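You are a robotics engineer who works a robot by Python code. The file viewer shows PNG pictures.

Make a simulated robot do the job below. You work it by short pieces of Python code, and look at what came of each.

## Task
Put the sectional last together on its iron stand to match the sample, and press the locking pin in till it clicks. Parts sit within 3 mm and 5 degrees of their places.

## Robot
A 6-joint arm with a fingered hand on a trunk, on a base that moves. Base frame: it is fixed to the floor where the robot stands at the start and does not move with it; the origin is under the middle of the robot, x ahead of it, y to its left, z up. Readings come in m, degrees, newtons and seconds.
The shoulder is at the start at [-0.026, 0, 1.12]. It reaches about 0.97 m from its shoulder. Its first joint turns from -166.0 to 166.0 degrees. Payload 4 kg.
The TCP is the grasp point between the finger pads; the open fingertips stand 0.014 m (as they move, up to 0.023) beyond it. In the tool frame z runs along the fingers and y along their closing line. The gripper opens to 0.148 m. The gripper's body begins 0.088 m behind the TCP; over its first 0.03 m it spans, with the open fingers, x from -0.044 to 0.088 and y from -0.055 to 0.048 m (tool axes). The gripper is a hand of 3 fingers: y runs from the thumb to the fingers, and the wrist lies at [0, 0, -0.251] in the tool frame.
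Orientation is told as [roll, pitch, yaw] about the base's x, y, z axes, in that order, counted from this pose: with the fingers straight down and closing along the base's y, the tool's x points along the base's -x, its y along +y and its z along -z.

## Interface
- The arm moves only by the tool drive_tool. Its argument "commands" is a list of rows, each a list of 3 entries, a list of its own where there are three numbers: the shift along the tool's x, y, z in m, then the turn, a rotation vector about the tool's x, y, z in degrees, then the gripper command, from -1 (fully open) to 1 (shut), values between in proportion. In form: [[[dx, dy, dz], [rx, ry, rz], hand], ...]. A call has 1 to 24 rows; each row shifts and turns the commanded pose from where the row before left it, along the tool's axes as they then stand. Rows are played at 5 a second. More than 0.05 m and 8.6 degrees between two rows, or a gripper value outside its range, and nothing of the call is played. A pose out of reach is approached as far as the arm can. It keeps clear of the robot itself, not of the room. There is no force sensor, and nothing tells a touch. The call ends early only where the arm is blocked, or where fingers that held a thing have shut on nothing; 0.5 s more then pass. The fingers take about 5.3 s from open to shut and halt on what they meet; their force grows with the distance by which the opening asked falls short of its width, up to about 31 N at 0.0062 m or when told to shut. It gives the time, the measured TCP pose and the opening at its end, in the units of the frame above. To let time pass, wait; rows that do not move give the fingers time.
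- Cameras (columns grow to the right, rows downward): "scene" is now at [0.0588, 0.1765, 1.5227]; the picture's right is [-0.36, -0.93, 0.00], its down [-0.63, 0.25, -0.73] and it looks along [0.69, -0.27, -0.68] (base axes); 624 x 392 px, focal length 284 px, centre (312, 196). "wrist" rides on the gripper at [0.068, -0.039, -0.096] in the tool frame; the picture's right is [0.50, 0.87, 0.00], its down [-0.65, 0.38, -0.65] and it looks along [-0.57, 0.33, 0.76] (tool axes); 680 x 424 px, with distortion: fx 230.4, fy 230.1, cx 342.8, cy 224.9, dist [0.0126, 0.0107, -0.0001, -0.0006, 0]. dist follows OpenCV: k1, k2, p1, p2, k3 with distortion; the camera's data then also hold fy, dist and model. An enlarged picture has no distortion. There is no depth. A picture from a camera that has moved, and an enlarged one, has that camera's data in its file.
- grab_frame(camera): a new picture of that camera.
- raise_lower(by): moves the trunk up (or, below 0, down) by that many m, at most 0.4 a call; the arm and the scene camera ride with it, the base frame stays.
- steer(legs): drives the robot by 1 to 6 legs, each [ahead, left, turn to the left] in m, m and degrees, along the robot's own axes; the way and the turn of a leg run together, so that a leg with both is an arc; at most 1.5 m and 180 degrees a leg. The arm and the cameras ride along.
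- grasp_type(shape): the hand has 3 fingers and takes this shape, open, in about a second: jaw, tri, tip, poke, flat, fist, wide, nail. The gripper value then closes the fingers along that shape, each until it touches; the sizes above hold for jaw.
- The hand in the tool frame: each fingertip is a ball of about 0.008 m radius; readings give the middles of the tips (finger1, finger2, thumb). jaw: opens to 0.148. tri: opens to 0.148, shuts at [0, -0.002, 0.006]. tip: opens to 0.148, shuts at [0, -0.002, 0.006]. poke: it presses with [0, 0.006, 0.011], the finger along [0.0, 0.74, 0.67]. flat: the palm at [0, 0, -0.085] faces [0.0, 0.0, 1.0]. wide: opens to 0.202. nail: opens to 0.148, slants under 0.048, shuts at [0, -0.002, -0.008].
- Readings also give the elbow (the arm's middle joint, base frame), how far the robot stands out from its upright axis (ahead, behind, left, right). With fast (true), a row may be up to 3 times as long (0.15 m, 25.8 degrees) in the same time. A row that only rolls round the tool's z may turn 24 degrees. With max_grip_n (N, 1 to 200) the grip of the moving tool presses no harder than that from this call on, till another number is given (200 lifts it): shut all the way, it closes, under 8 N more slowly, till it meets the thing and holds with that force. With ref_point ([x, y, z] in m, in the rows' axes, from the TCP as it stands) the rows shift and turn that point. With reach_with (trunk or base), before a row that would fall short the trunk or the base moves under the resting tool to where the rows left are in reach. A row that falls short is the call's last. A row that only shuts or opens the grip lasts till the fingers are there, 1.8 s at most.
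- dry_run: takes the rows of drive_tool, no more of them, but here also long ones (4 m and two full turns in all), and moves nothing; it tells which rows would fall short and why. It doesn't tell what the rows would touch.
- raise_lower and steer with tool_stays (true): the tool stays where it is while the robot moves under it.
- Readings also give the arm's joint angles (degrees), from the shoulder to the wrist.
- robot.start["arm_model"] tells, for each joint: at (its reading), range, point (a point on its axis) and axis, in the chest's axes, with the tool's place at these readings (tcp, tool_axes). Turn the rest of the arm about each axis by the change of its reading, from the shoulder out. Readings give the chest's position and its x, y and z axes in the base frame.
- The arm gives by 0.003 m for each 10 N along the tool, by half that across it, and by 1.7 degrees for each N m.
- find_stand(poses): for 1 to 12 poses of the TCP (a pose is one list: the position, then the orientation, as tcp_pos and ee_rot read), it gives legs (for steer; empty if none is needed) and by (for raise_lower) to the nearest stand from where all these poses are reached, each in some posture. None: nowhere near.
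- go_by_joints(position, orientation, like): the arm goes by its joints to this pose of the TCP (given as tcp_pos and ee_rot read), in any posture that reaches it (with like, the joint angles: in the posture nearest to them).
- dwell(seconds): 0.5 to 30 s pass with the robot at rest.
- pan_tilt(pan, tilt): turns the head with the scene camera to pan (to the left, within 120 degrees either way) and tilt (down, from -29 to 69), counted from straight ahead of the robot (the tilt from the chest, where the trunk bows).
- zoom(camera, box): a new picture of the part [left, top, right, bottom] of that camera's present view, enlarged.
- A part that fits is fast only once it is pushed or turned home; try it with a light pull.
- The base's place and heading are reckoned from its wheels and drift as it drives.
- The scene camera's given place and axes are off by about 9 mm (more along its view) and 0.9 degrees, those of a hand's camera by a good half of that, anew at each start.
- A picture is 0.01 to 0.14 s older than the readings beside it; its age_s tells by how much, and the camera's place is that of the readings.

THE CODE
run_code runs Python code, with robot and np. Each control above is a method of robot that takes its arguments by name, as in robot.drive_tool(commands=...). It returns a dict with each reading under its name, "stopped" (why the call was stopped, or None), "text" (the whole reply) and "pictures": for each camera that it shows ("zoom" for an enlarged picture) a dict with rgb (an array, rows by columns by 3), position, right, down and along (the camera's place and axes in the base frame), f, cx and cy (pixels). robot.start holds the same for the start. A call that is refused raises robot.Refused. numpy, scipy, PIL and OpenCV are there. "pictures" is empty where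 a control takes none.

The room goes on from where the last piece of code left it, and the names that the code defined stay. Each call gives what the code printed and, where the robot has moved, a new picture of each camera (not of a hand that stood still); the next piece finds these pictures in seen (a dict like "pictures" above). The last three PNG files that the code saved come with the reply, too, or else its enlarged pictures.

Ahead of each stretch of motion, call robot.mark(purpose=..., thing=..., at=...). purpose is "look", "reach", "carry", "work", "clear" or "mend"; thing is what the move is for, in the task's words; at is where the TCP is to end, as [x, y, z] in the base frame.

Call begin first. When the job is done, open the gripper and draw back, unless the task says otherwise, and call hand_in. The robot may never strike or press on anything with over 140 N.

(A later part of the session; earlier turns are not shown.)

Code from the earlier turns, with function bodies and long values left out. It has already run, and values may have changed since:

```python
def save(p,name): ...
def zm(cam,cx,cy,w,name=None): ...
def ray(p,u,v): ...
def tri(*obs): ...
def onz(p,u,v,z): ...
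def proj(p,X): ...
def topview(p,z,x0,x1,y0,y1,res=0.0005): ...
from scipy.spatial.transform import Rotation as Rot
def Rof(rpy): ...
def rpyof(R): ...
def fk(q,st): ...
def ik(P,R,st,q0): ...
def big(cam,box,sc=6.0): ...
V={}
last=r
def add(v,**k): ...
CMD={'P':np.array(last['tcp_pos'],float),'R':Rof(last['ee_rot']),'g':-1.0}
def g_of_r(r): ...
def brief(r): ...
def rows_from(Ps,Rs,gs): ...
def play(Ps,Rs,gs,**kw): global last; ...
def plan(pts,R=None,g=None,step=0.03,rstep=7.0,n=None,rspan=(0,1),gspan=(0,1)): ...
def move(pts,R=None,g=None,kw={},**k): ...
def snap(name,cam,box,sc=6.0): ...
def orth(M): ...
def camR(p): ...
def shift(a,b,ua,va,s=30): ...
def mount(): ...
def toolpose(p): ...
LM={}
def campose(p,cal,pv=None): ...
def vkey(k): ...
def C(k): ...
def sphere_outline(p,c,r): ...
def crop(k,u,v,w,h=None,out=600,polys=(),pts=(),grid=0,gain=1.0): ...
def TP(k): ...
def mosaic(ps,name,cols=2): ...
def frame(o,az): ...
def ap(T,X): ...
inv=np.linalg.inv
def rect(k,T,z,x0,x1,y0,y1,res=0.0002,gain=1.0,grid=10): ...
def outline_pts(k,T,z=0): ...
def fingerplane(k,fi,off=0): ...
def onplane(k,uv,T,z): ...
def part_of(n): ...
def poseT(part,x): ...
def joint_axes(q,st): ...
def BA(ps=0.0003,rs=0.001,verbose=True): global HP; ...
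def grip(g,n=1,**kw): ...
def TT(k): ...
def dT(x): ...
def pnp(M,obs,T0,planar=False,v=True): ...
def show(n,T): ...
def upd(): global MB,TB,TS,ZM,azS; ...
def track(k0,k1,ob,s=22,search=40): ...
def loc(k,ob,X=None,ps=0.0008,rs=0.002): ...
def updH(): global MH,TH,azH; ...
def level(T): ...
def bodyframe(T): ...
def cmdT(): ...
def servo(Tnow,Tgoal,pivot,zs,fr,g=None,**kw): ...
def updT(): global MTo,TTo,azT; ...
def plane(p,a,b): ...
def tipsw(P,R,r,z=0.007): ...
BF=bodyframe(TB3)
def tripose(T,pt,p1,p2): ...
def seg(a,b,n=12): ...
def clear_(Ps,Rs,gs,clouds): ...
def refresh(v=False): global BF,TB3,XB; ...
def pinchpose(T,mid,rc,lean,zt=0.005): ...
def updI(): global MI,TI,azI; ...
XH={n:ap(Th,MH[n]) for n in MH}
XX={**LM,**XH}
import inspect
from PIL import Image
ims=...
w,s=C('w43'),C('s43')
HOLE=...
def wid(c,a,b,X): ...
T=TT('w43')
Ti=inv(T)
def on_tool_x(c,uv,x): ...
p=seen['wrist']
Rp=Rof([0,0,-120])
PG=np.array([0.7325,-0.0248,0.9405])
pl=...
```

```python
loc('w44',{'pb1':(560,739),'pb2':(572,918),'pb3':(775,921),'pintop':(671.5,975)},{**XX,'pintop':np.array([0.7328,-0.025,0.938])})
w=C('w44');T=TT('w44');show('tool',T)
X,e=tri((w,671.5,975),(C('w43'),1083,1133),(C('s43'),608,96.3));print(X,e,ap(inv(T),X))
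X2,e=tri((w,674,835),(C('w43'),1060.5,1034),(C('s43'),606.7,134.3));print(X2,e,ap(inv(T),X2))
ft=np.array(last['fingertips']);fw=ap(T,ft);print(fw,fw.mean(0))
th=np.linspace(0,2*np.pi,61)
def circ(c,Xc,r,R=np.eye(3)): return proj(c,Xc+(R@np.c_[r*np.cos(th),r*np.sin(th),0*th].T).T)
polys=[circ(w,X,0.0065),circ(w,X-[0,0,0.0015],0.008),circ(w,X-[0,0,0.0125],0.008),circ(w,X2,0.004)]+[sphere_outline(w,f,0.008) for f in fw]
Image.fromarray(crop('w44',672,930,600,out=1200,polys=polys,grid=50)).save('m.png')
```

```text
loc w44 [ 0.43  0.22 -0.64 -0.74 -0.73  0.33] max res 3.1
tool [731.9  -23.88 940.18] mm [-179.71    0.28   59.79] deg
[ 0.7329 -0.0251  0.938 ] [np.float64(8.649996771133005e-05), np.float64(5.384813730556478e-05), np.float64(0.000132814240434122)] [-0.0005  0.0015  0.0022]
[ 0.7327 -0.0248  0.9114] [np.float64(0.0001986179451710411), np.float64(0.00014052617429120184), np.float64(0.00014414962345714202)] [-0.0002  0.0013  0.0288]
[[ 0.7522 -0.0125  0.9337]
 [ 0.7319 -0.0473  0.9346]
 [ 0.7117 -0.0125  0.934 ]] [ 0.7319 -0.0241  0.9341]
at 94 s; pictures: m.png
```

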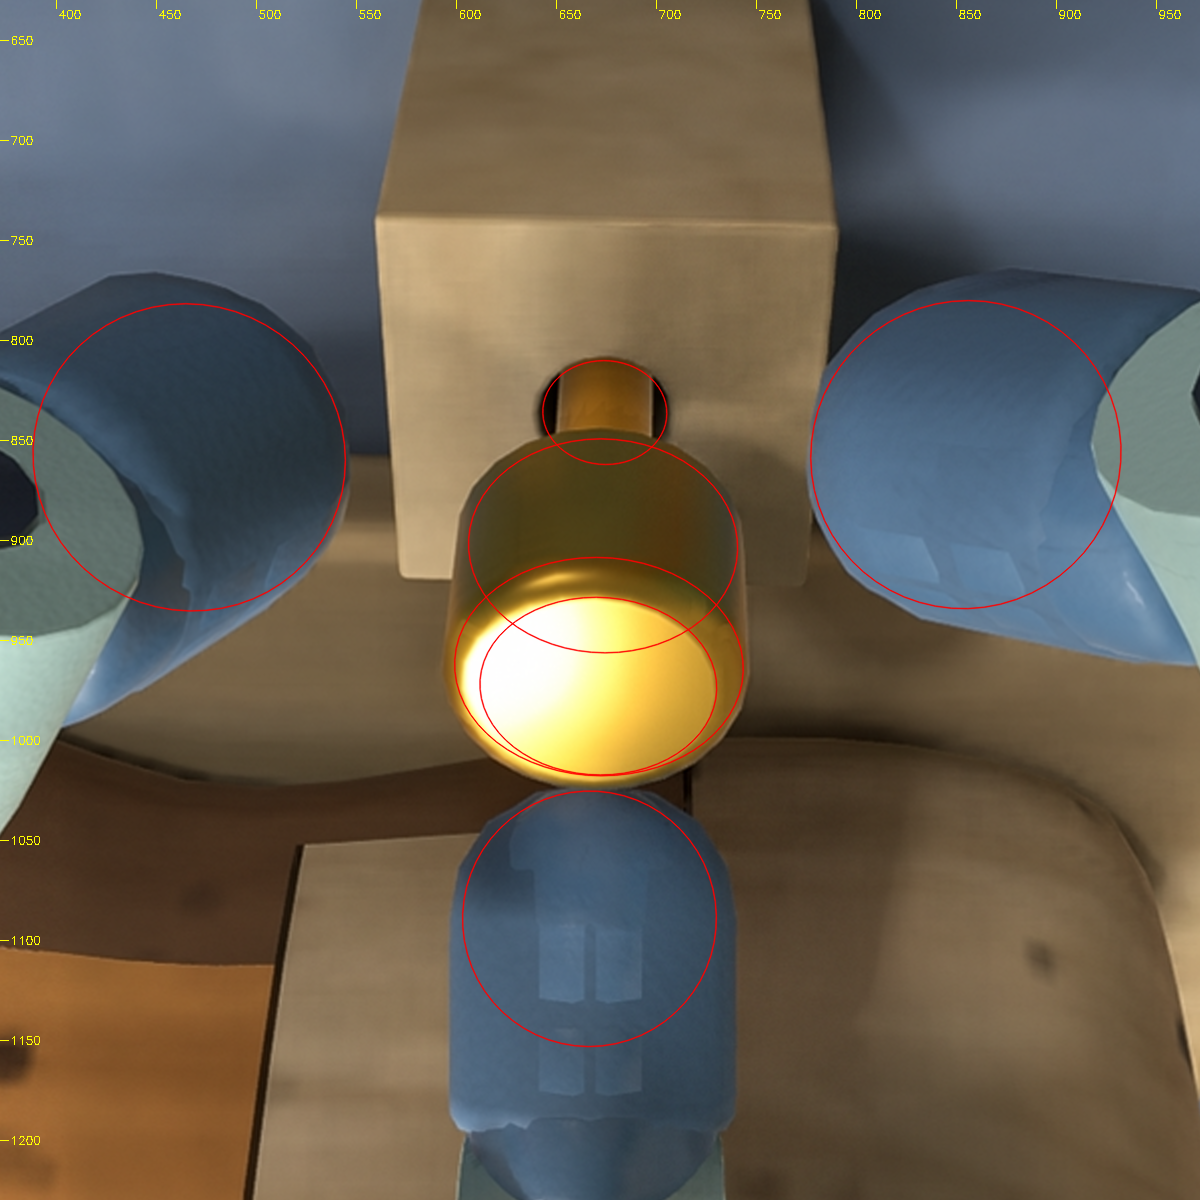

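```python
P1=CMD['P']+[0.001,-0.001,-0.0009]
robot.mark(purpose='reach',thing='locking pin',at=P1.tolist())
play([P1,P1,P1,P1],[CMD['R']]*4,[g_of_r(0.021),g_of_r(0.011),g_of_r(0.011),g_of_r(0.011)],max_grip_n=12)
snap('w45','wrist',[270,120,410,280],6)
```

```text
t 95.8 stopped None tcp [0.7343, -0.0257, 0.9406] rot [-0.4, -0.2, -120.2] open 0.0167 q [2.9, 30.7, 0.0, 92.7, 0.4, 49.1, 27.2]
 cmd [ 0.7335 -0.0258  0.9396] [   0.    0. -120.]  meas-cmd mm [0.8 0.1 1. ] chest [0.1581, 0.0009, 1.1252]
 tips [[0.0108, 0.0062, 0.0046], [-0.011, 0.0074, 0.0031], [0.0, -0.0156, 0.0053]] r [0.0125 0.0133 0.0156]
at 96 s; pictures: scene, wrist, w45.png
```

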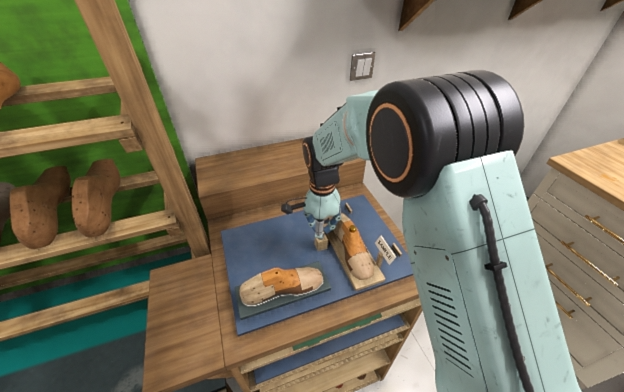

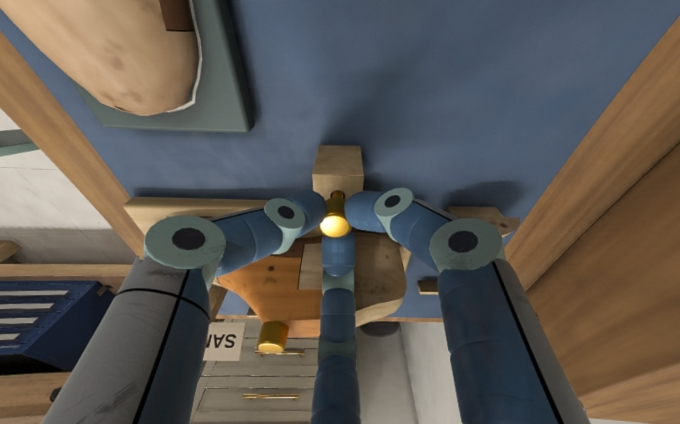

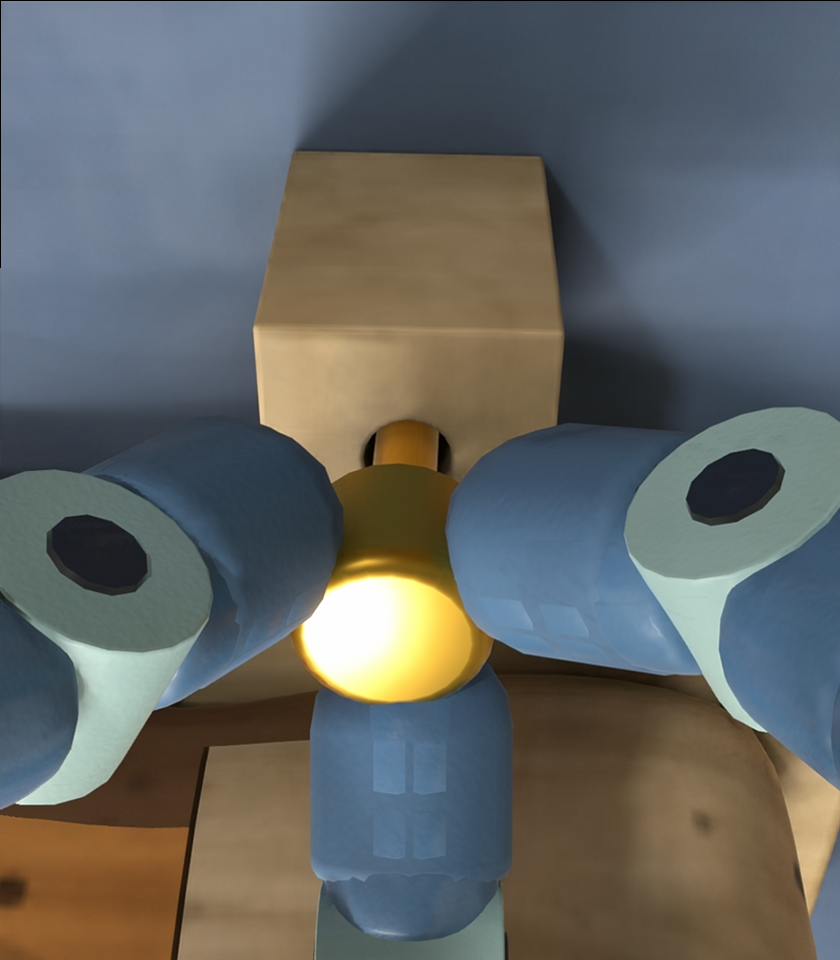

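```python
w44=C('w44')
BL={'q1':onz(w44,560,739,0.9114),'q2':onz(w44,792,741.5,0.9114),'q3':onz(w44,589,608,0.8712),'q4':onz(w44,774,612,0.8712)}
def cv(k0,k1,uv):
    a,b=V[k0],V[k1];return ((np.array(uv)-[a['cx'],a['cy']])*b['f']/a['f']+[b['cx'],b['cy']])
print([cv('w44','w45',u) for u in[(560,739),(792,741.5),(589,608),(774,612)]])
ims=[crop('w44',*u,60,out=400,grid=10,pts=[u]) for u in [(560,739),(792,741.5),(589,608),(774,612)]]
uv5=[(253.5,327),(564,331),(293,151),(543,156.5)]
ims2=[crop('w45',*u,80,out=400,grid=10,pts=[u]) for u in uv5]
loc('w45',dict(zip(BL,uv5)),BL)
w=C('w45');T=TT('w45');show('tool',T)
ft=np.array(last['fingertips']);fw=ap(T,ft);print(fw,fw.mean(0))
for z in(0.938,0.939,0.940): print(onz(w,395,633,z))
# circumcentre of the tips
def circum(f):
    A=2*(f[1:,:2]-f[0,:2]);b=(f[1:,:2]**2).sum(1)-(f[0,:2]**2).sum();c=np.linalg.solve(A,b);return c,np.linalg.norm(c-f[0,:2])
print(circum(fw))
Image.fromarray(np.vstack([np.hstack(ims),np.hstack(ims2)])).save('m.png')
X=onz(w,395,633,0.939)
polys=[circ(w,X,0.0068),circ(w,X-[0,0,0.0015],0.0085),circ(w,X-[0,0,0.0125],0.0085),circ(w,X2,0.0042)]+[sphere_outline(w,f,0.008) for f in fw]
Image.fromarray(crop('w45',405,600,500,out=1100,polys=polys,grid=50)).save('m2.png')
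snap('s45','scene',[262,185,372,290])['key']='w45'
```

```text
[array([266.6667, 325.3333]), array([576.    , 328.6667]), array([305.3333, 150.6667]), array([552., 156.])]
loc w45 [-0.12 -0.81 -1.17 -1.11 -0.28  0.51] max res 1.4
tool [733.01 -24.04 939.57] mm [-179.75    0.27   59.79] deg
[[ 0.7438 -0.0178  0.9349]
 [ 0.7338 -0.0373  0.9365]
 [ 0.7195 -0.0162  0.9343]] [ 0.7324 -0.0238  0.9352]
[ 0.7324 -0.024   0.938 ]
[ 0.7325 -0.0231  0.939 ]
[ 0.7326 -0.0222  0.94  ]
(array([ 0.7312, -0.0237]), np.float64(0.013870090322445022))
at 96 s; pictures: m.png, m2.png, s45.png
```

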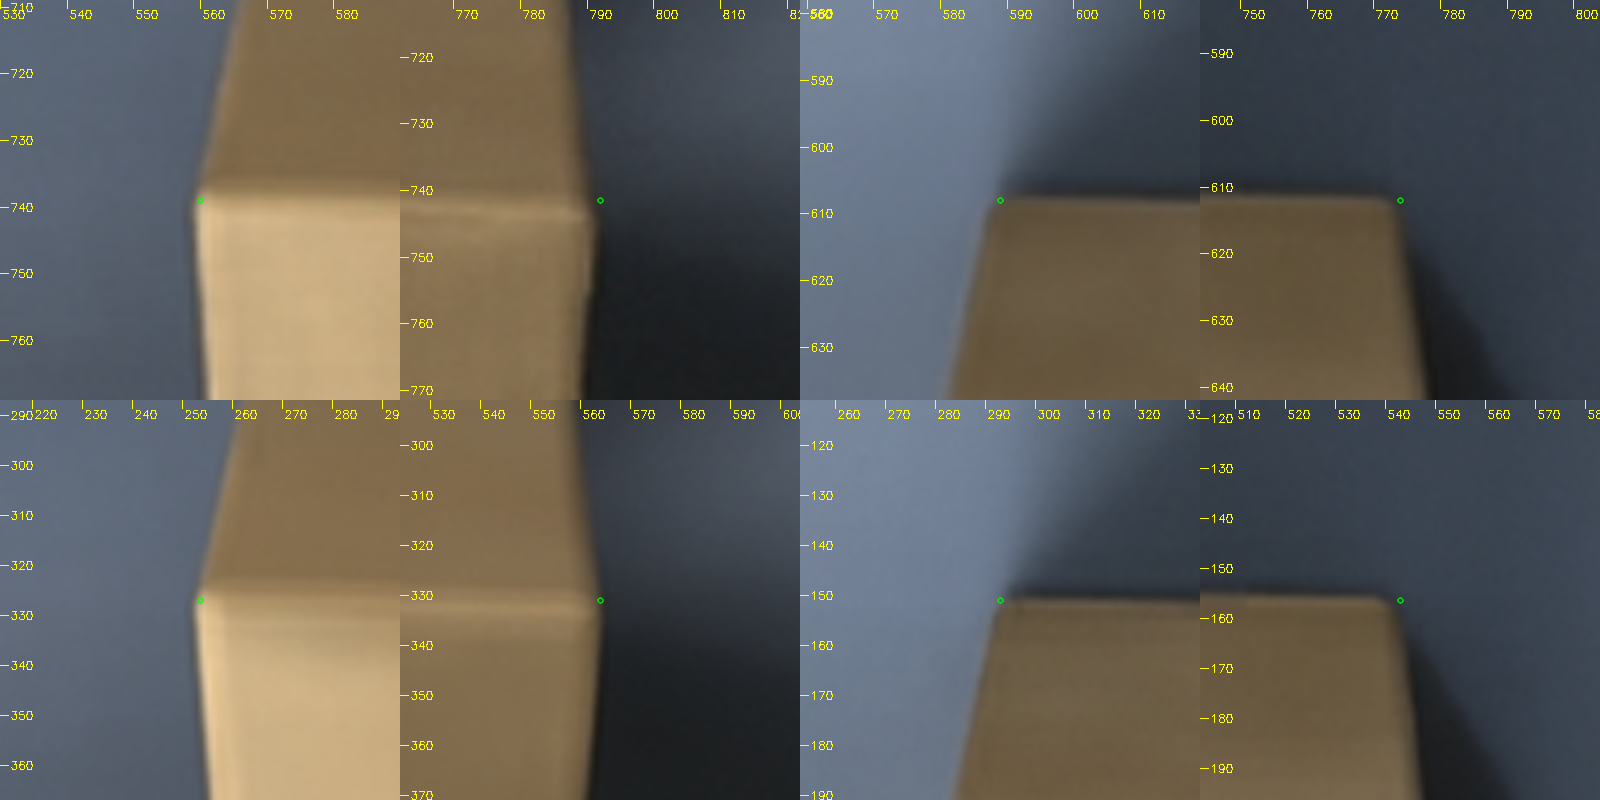

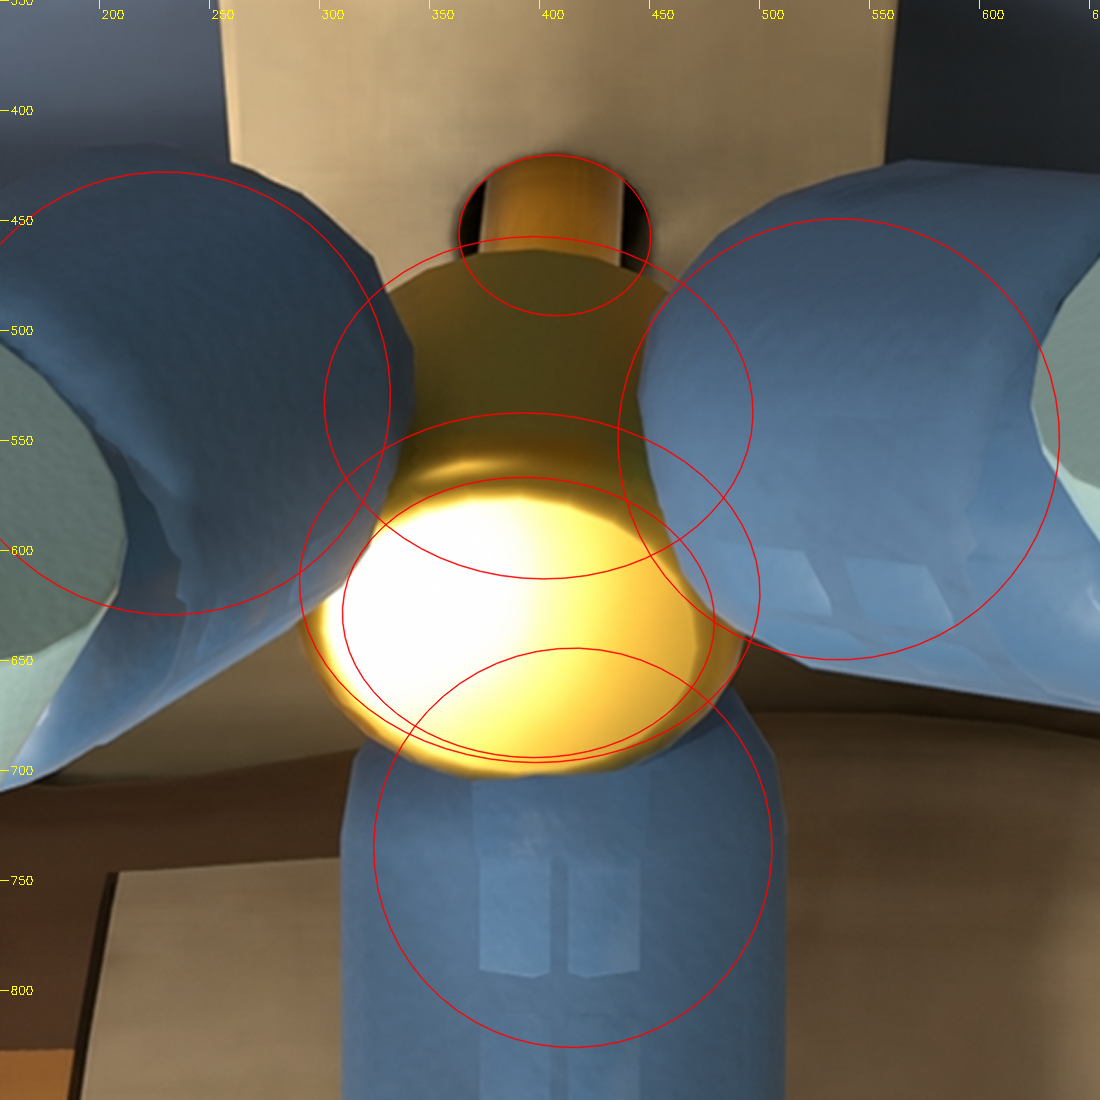

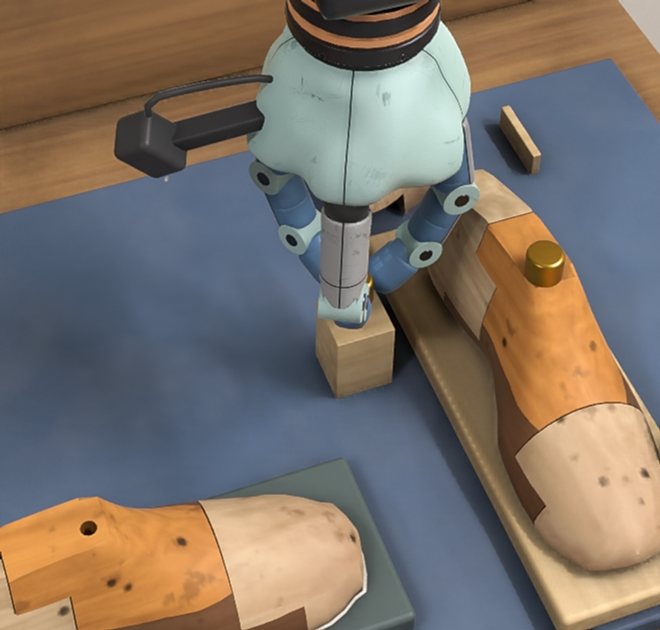

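```python
robot.mark(purpose='carry',thing='locking pin',at=[0.642,0.124,0.972])
move([CMD['P']+[0,0,0.027]],n=5)
snap('w46','wrist',[270,100,410,260],6)
snap('s46','scene',[262,185,372,290])['key']='w46'
```

```text
t 97.1 stopped None tcp [0.7334, -0.0248, 0.9663] rot [-0.3, -0.2, -120.2] open 0.0167 q [2.9, 28.4, 0.0, 91.7, 0.4, 52.4, 27.2]
 cmd [ 0.7335 -0.0258  0.9666] [   0.    0. -120.]  meas-cmd mm [-0.1  1.  -0.3] chest [0.1581, 0.0009, 1.1252]
 tips [[0.0108, 0.0062, 0.0046], [-0.011, 0.0074, 0.0031], [0.0, -0.0156, 0.0053]] r [0.0125 0.0133 0.0156]
at 97 s; pictures: scene, wrist, w46.png, s46.png
```

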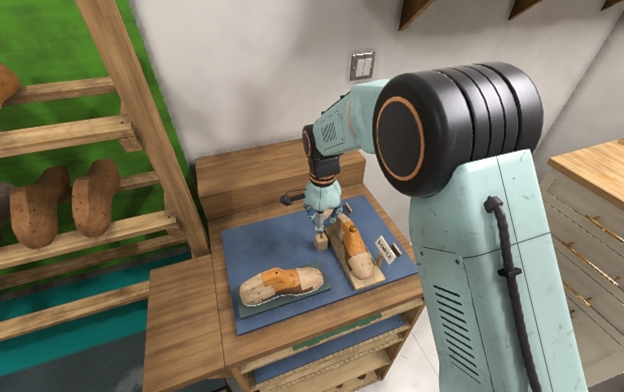

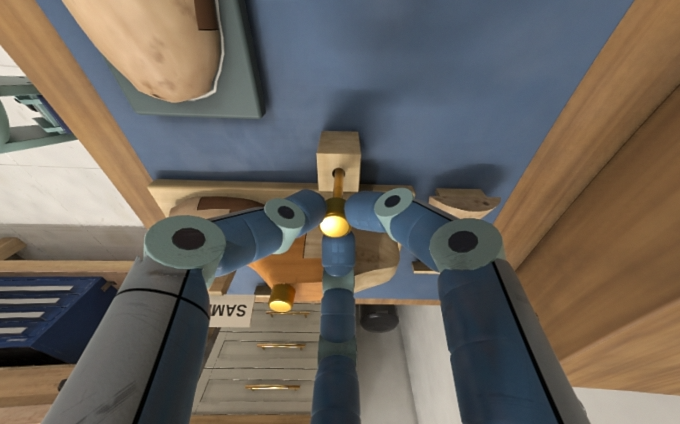

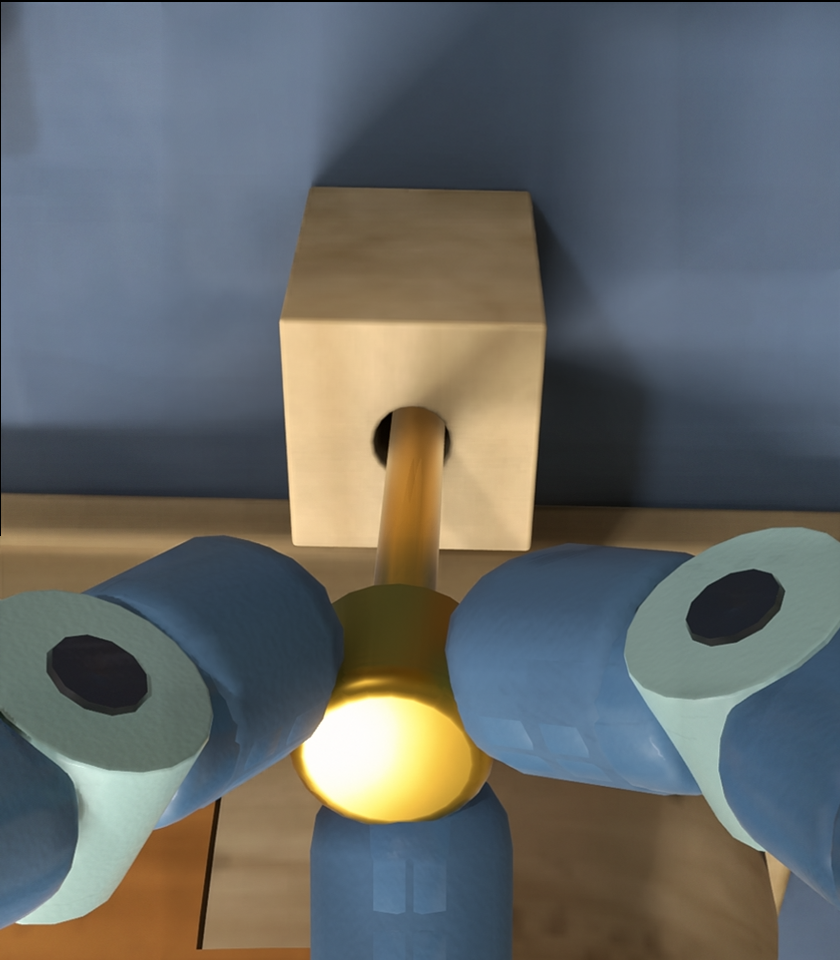

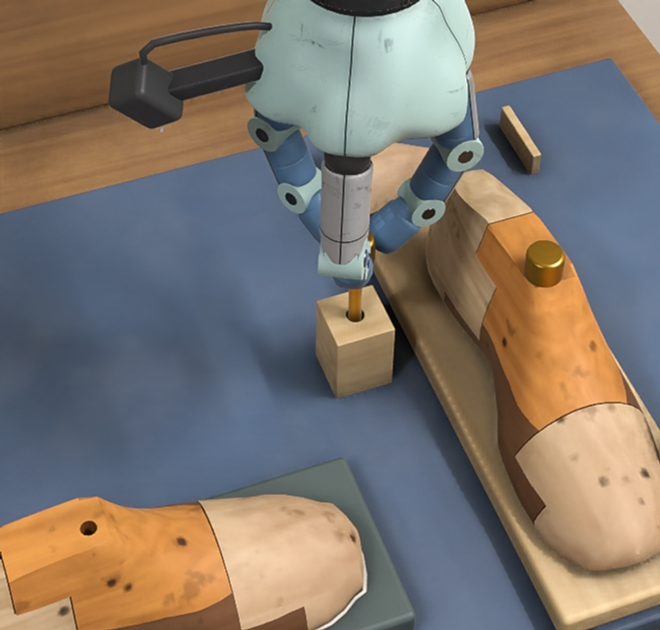

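```python
P0=CMD['P'].copy()
pl=plan([[P0[0],P0[1],0.980],[P0[0],P0[1],0.992],[0.722,-0.007,1.022],[0.685,0.053,1.042],[0.652,0.106,1.040],[0.6415,0.1232,1.031]],n=14)
print(robot.dry_run(commands=rows_from(*pl))['text'])
play(*pl)
snap('w47','wrist',[270,70,410,250],6)
snap('s47','scene',[220,215,335,324])['key']='w47'
```

```text
every row is in reach
fingertips at the last pose, as now bent (base frame): [[0.653, 0.13, 1.026], [0.643, 0.111, 1.027], [0.63, 0.131, 1.026]]
t 100.2 stopped None tcp [0.6438, 0.1235, 1.0309] rot [-0.3, -0.3, -120.3] open 0.0167 q [-15.9, 13.7, 0.0, 104.9, -2.7, 54.1, 47.6]
 cmd [0.6415 0.1232 1.031 ] [   0.    0. -120.]  meas-cmd mm [ 2.3  0.3 -0.1] chest [0.1582, 0.001, 1.1252]
 tips [[0.0104, 0.008, 0.0056], [-0.0109, 0.0064, 0.0037], [0.0, -0.0156, 0.0053]] r [0.0131 0.0126 0.0156]
at 100 s; pictures: scene, wrist, w47.png, s47.png
```

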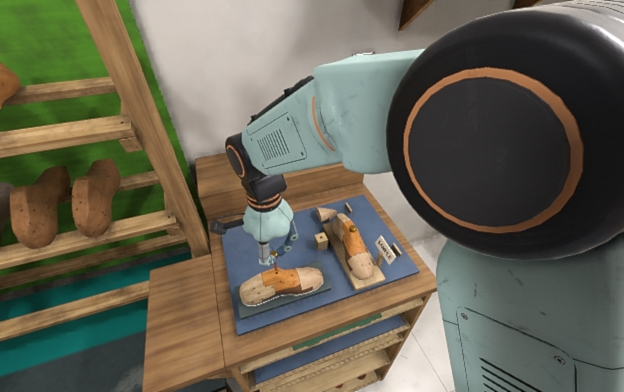

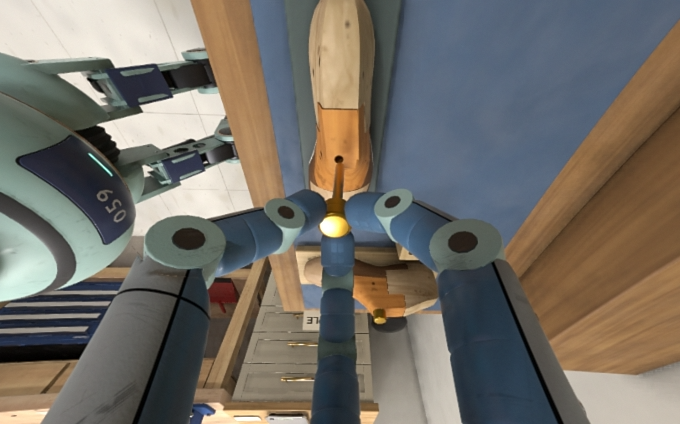

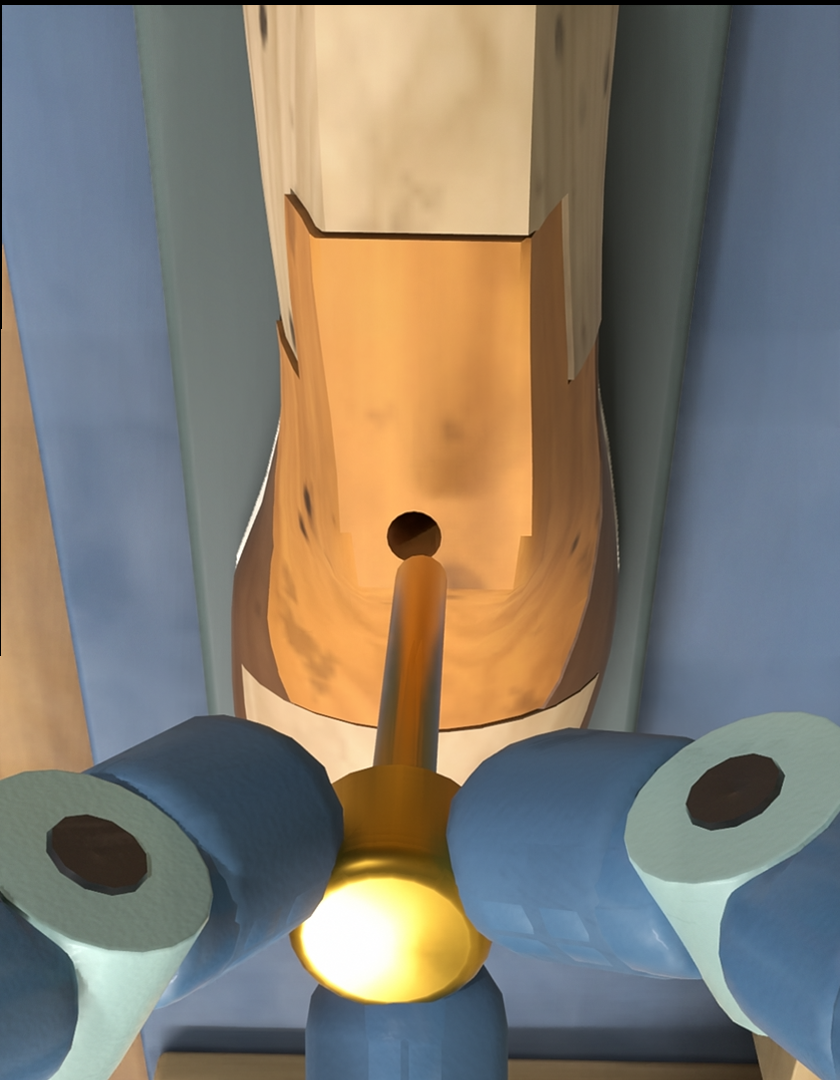

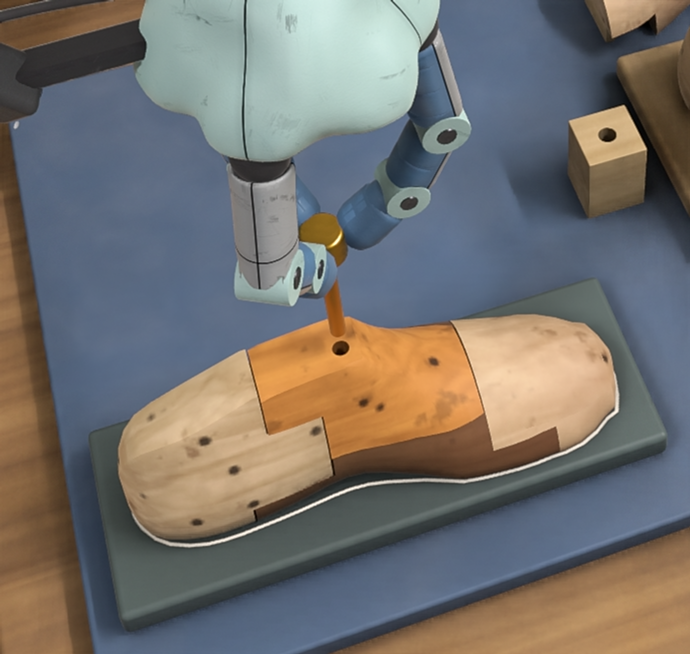

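```python
w43=C('w43')
HOLE=np.array([0.6417,0.124,0.9550])
XX['ihole_s']=HOLE
XX['n1']=onz(w43,779,706,0.955);XX['n2']=onz(w43,762,754,0.955)
loc('w47',{'h_topR':(323,232),'h_topL':(529,235),'ihole_s':(413.7,536.5)},XX)
loc('s47',{'pb1':(589,165.5),'pb2':(646,148),'ihole_s':(339.9,347.6)},XX)
w,s=C('w47'),C('s47');T=TT('w47');show('tool',T)
print(proj(w,HOLE),proj(s,HOLE))
ims=[crop('w47',415,650,300,out=900,grid=20),crop('s47',330,285,160,out=900,grid=10,gain=1.3)]
Image.fromarray(np.hstack(ims)).save('m.png')
```

```text
loc w47 [-0.54  0.19  0.02  0.38  0.62 -1.68] max res 1.9
loc s47 [ 0.04 -0.13 -0.11  0.17  0.49 -0.56] max res 0.5
tool [ 642.67  124.43 1030.69] mm [-179.72    0.31   59.69] deg
[[411.7934 536.0333]] [[340.0774 347.1512]]
at 100 s; pictures: m.png
```

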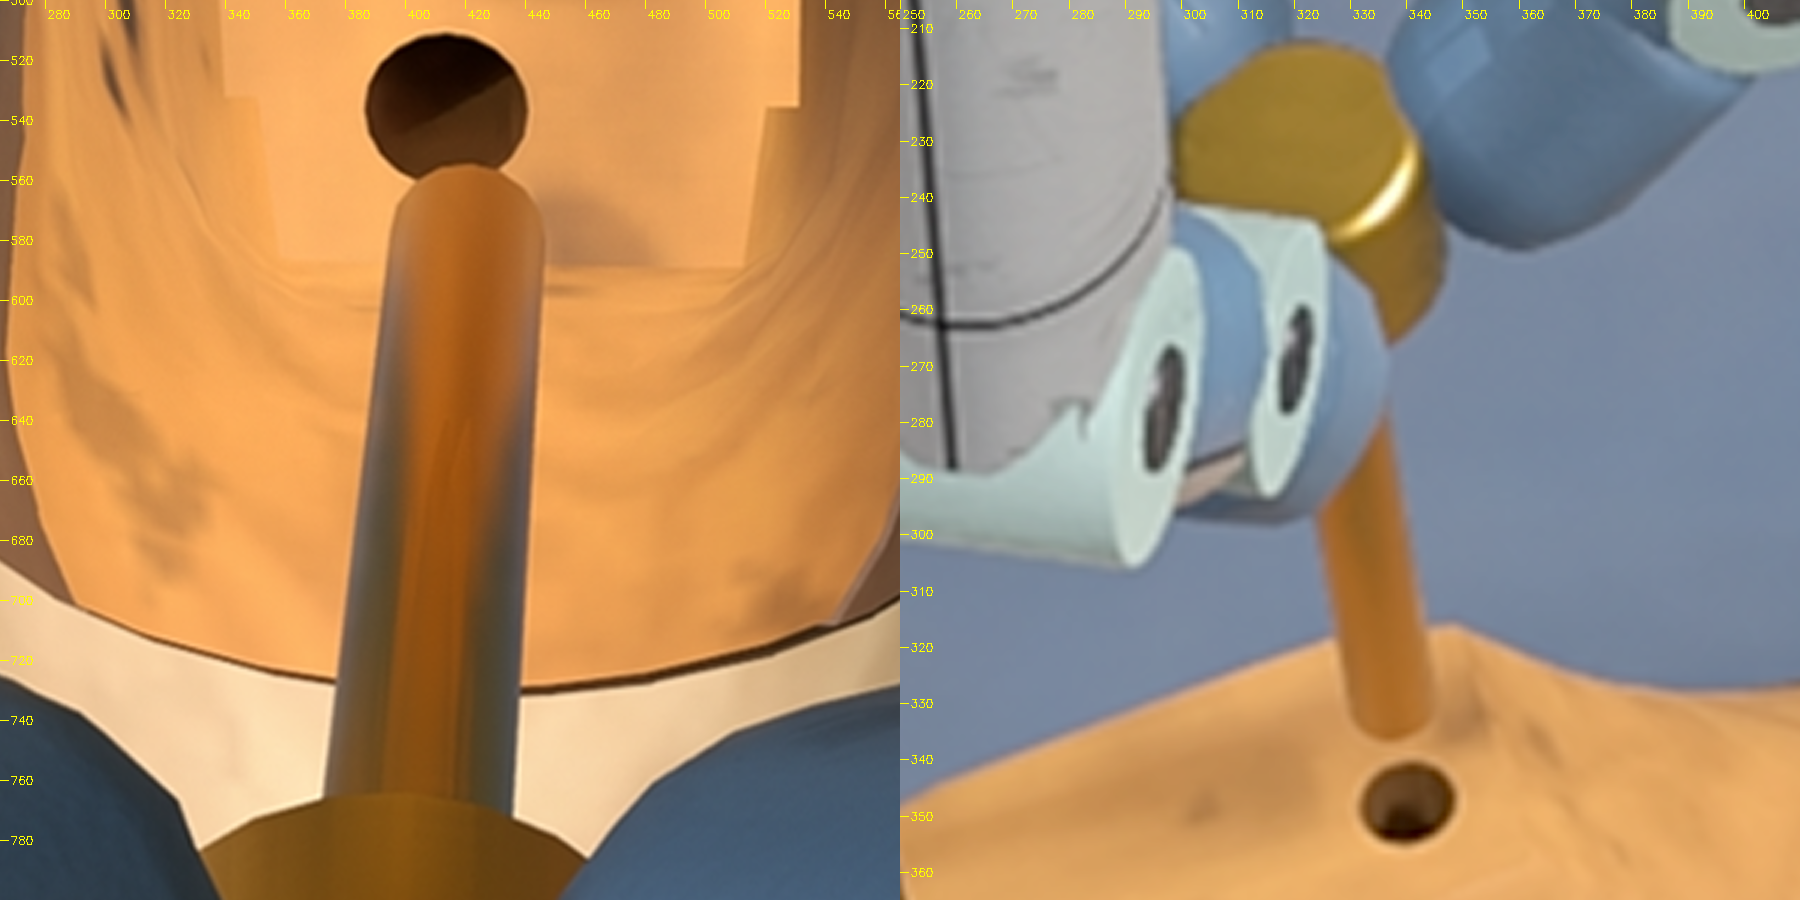

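```python
H,e=tri((w,413.7,536.3),(s,340.0,347.7));print('hole',H,e)
tip,e=tri((w,420.8,578.5),(s,337.4,330.2));print('tip',tip,e,(tip-H)*1000)
top,e=tri((w,391,937),(s,319.7,229));print('top',top,e,(top-H)*1000)
ax=(top-tip);L=np.linalg.norm(ax);ax/=L;print(L,np.degrees(ax[:2]))
# axis from the shaft's edges
def plane(c,a,b):
    o,d1=ray(c,*a);o,d2=ray(c,*b);n=np.cross(d1,d2);return n/np.linalg.norm(n)
nw=plane(w,(420.8,579),(404.7,766));ns=plane(s,(337.3,329),(331.2,296))
a2=np.cross(nw,ns);a2/=np.linalg.norm(a2)*np.sign(a2[2]);print(np.degrees(a2[:2]))
Ra=Rot.align_vectors([ax],[[0,0,1]])[0].as_matrix()
def pinpolys(c,top,tip,Ra):
    ax=Ra[:,2]
    return [circ(c,top,0.0068,Ra),circ(c,top-ax*0.0015,0.0085,Ra),circ(c,top-ax*0.0125,0.0085,Ra),circ(c,tip,0.003,Ra),circ(c,tip+ax*0.02,0.003,Ra),circ(c,H,0.0034)]
ims=[crop('w47',405,760,520,out=900,polys=pinpolys(w,top,tip,Ra)),crop('s47',330,285,160,out=900,gain=1.3,polys=pinpolys(s,top,tip,Ra))]
Image.fromarray(np.hstack(ims)).save('m.png')
print(ap(inv(T),tip),ap(inv(T),top));show('BF',BF)
```

```text
hole [0.6419 0.1239 0.9546] [np.float64(0.00015457876131257458), np.float64(0.000154578761312759)]
tip [0.6429 0.1237 0.965 ] [np.float64(0.00024463054627799324), np.float64(0.0002446305462780391)] [ 1.0197 -0.2491 10.4422]
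top [0.6419 0.1248 1.03  ] [np.float64(6.615653060184002e-05), np.float64(6.615653060198431e-05)] [ 0.033   0.8476 75.4609]
0.06503545918609215 [-0.8693  0.9661]
[-1.0914  1.1092]
[-0.0002  0.0009  0.0657] [-0.0001 -0.0008  0.0006]
BF [642.49 123.62 884.37] mm [  0.     0.   -91.17] deg
at 100 s; pictures: m.png
```

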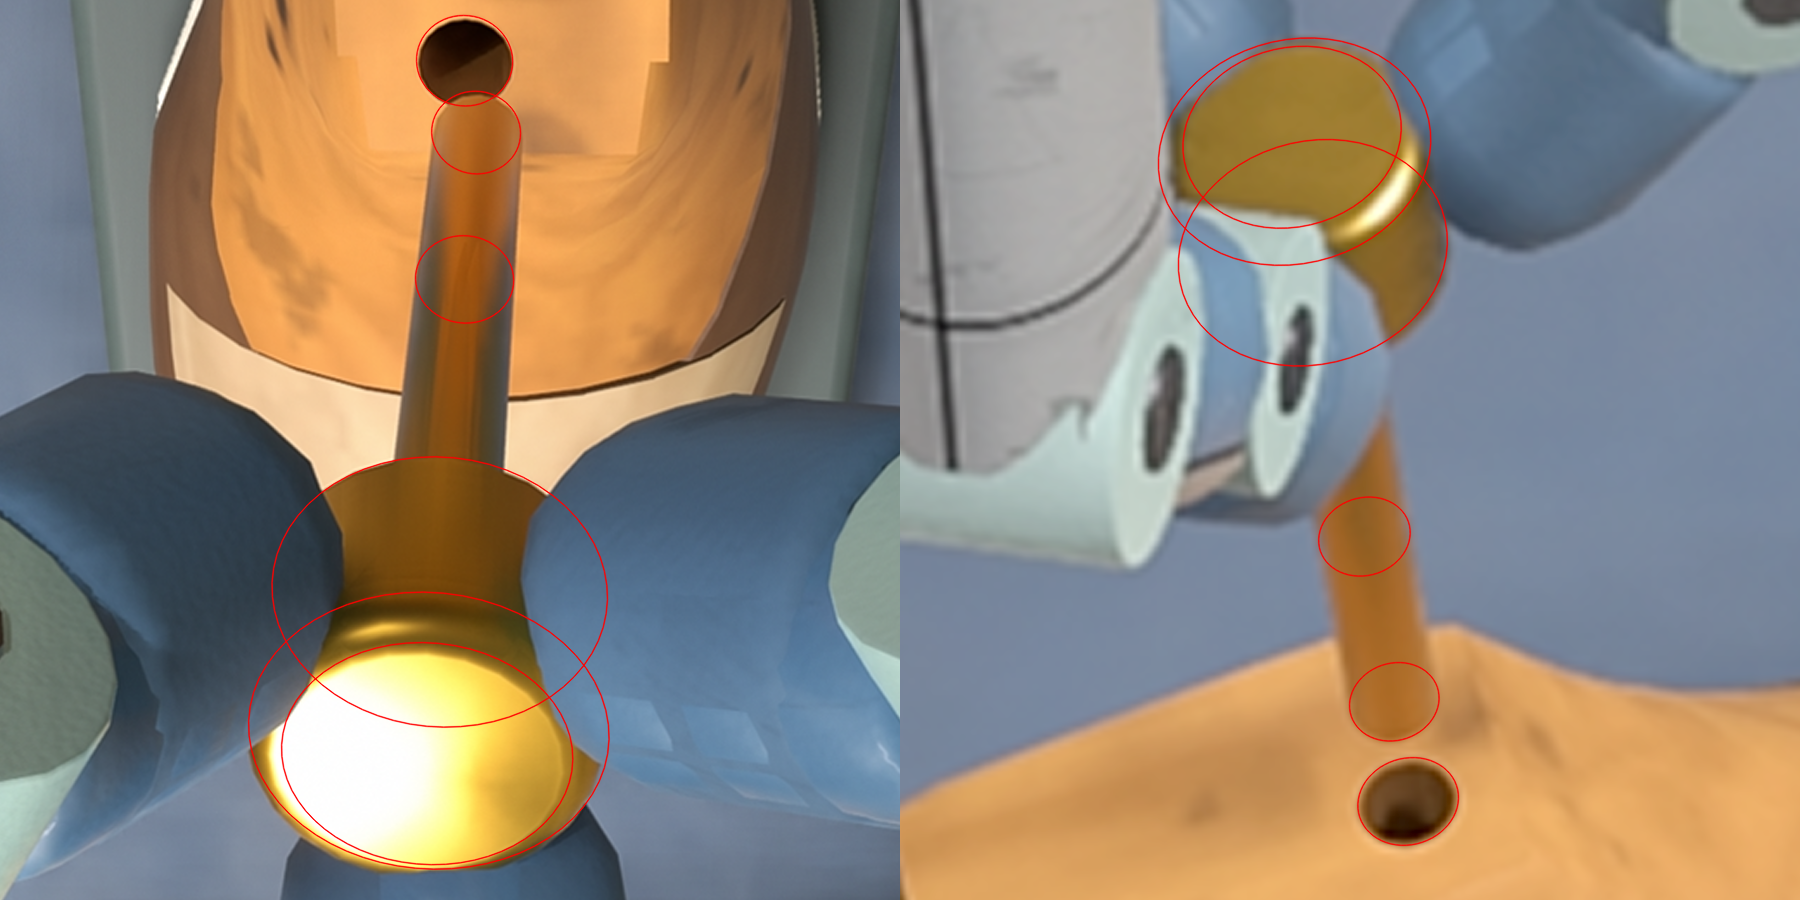

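```python
axm=(ax+a2)/2;axm/=np.linalg.norm(axm)
Rc=Rot.from_rotvec(np.cross(axm,[0,0,1])).as_matrix()
dP=(H+[0,0,0.0032]-tip)+(Rc-np.eye(3))@(T[:3,3]-tip);print(dP*1000)
tipT=ap(inv(T),tip);topT=ap(inv(T),top)
move([CMD['P']+dP],R=Rc@CMD['R'],n=3)
snap('w48','wrist',[270,70,410,250],6)
snap('s48','scene',[220,215,335,324])['key']='w48'
ims=[crop('w48',415,650,300,out=900,grid=20),crop('s48',335,315,100,out=900,grid=10,gain=1.3)]
Image.fromarray(np.hstack(ims)).save('m.png')
```

```text
[ 0.1038 -0.9401 -7.2454]
t 101.3 stopped None tcp [0.6434, 0.123, 1.0242] rot [-1.3, 0.2, -120.3] open 0.0167 q [-15.1, 14.6, 0.0, 104.9, -1.3, 53.8, 46.1]
 cmd [0.6416 0.1223 1.0238] [  -1.3679    0.4084 -120.0049]  meas-cmd mm [1.7962 0.7401 0.4454] chest [0.1581, 0.0009, 1.1252]
 tips [[0.0104, 0.008, 0.0056], [-0.0109, 0.0064, 0.0037], [0.0, -0.0156, 0.0053]] r [0.0131 0.0126 0.0156]
at 101 s; pictures: scene, wrist, w48.png, s48.png, m.png
```

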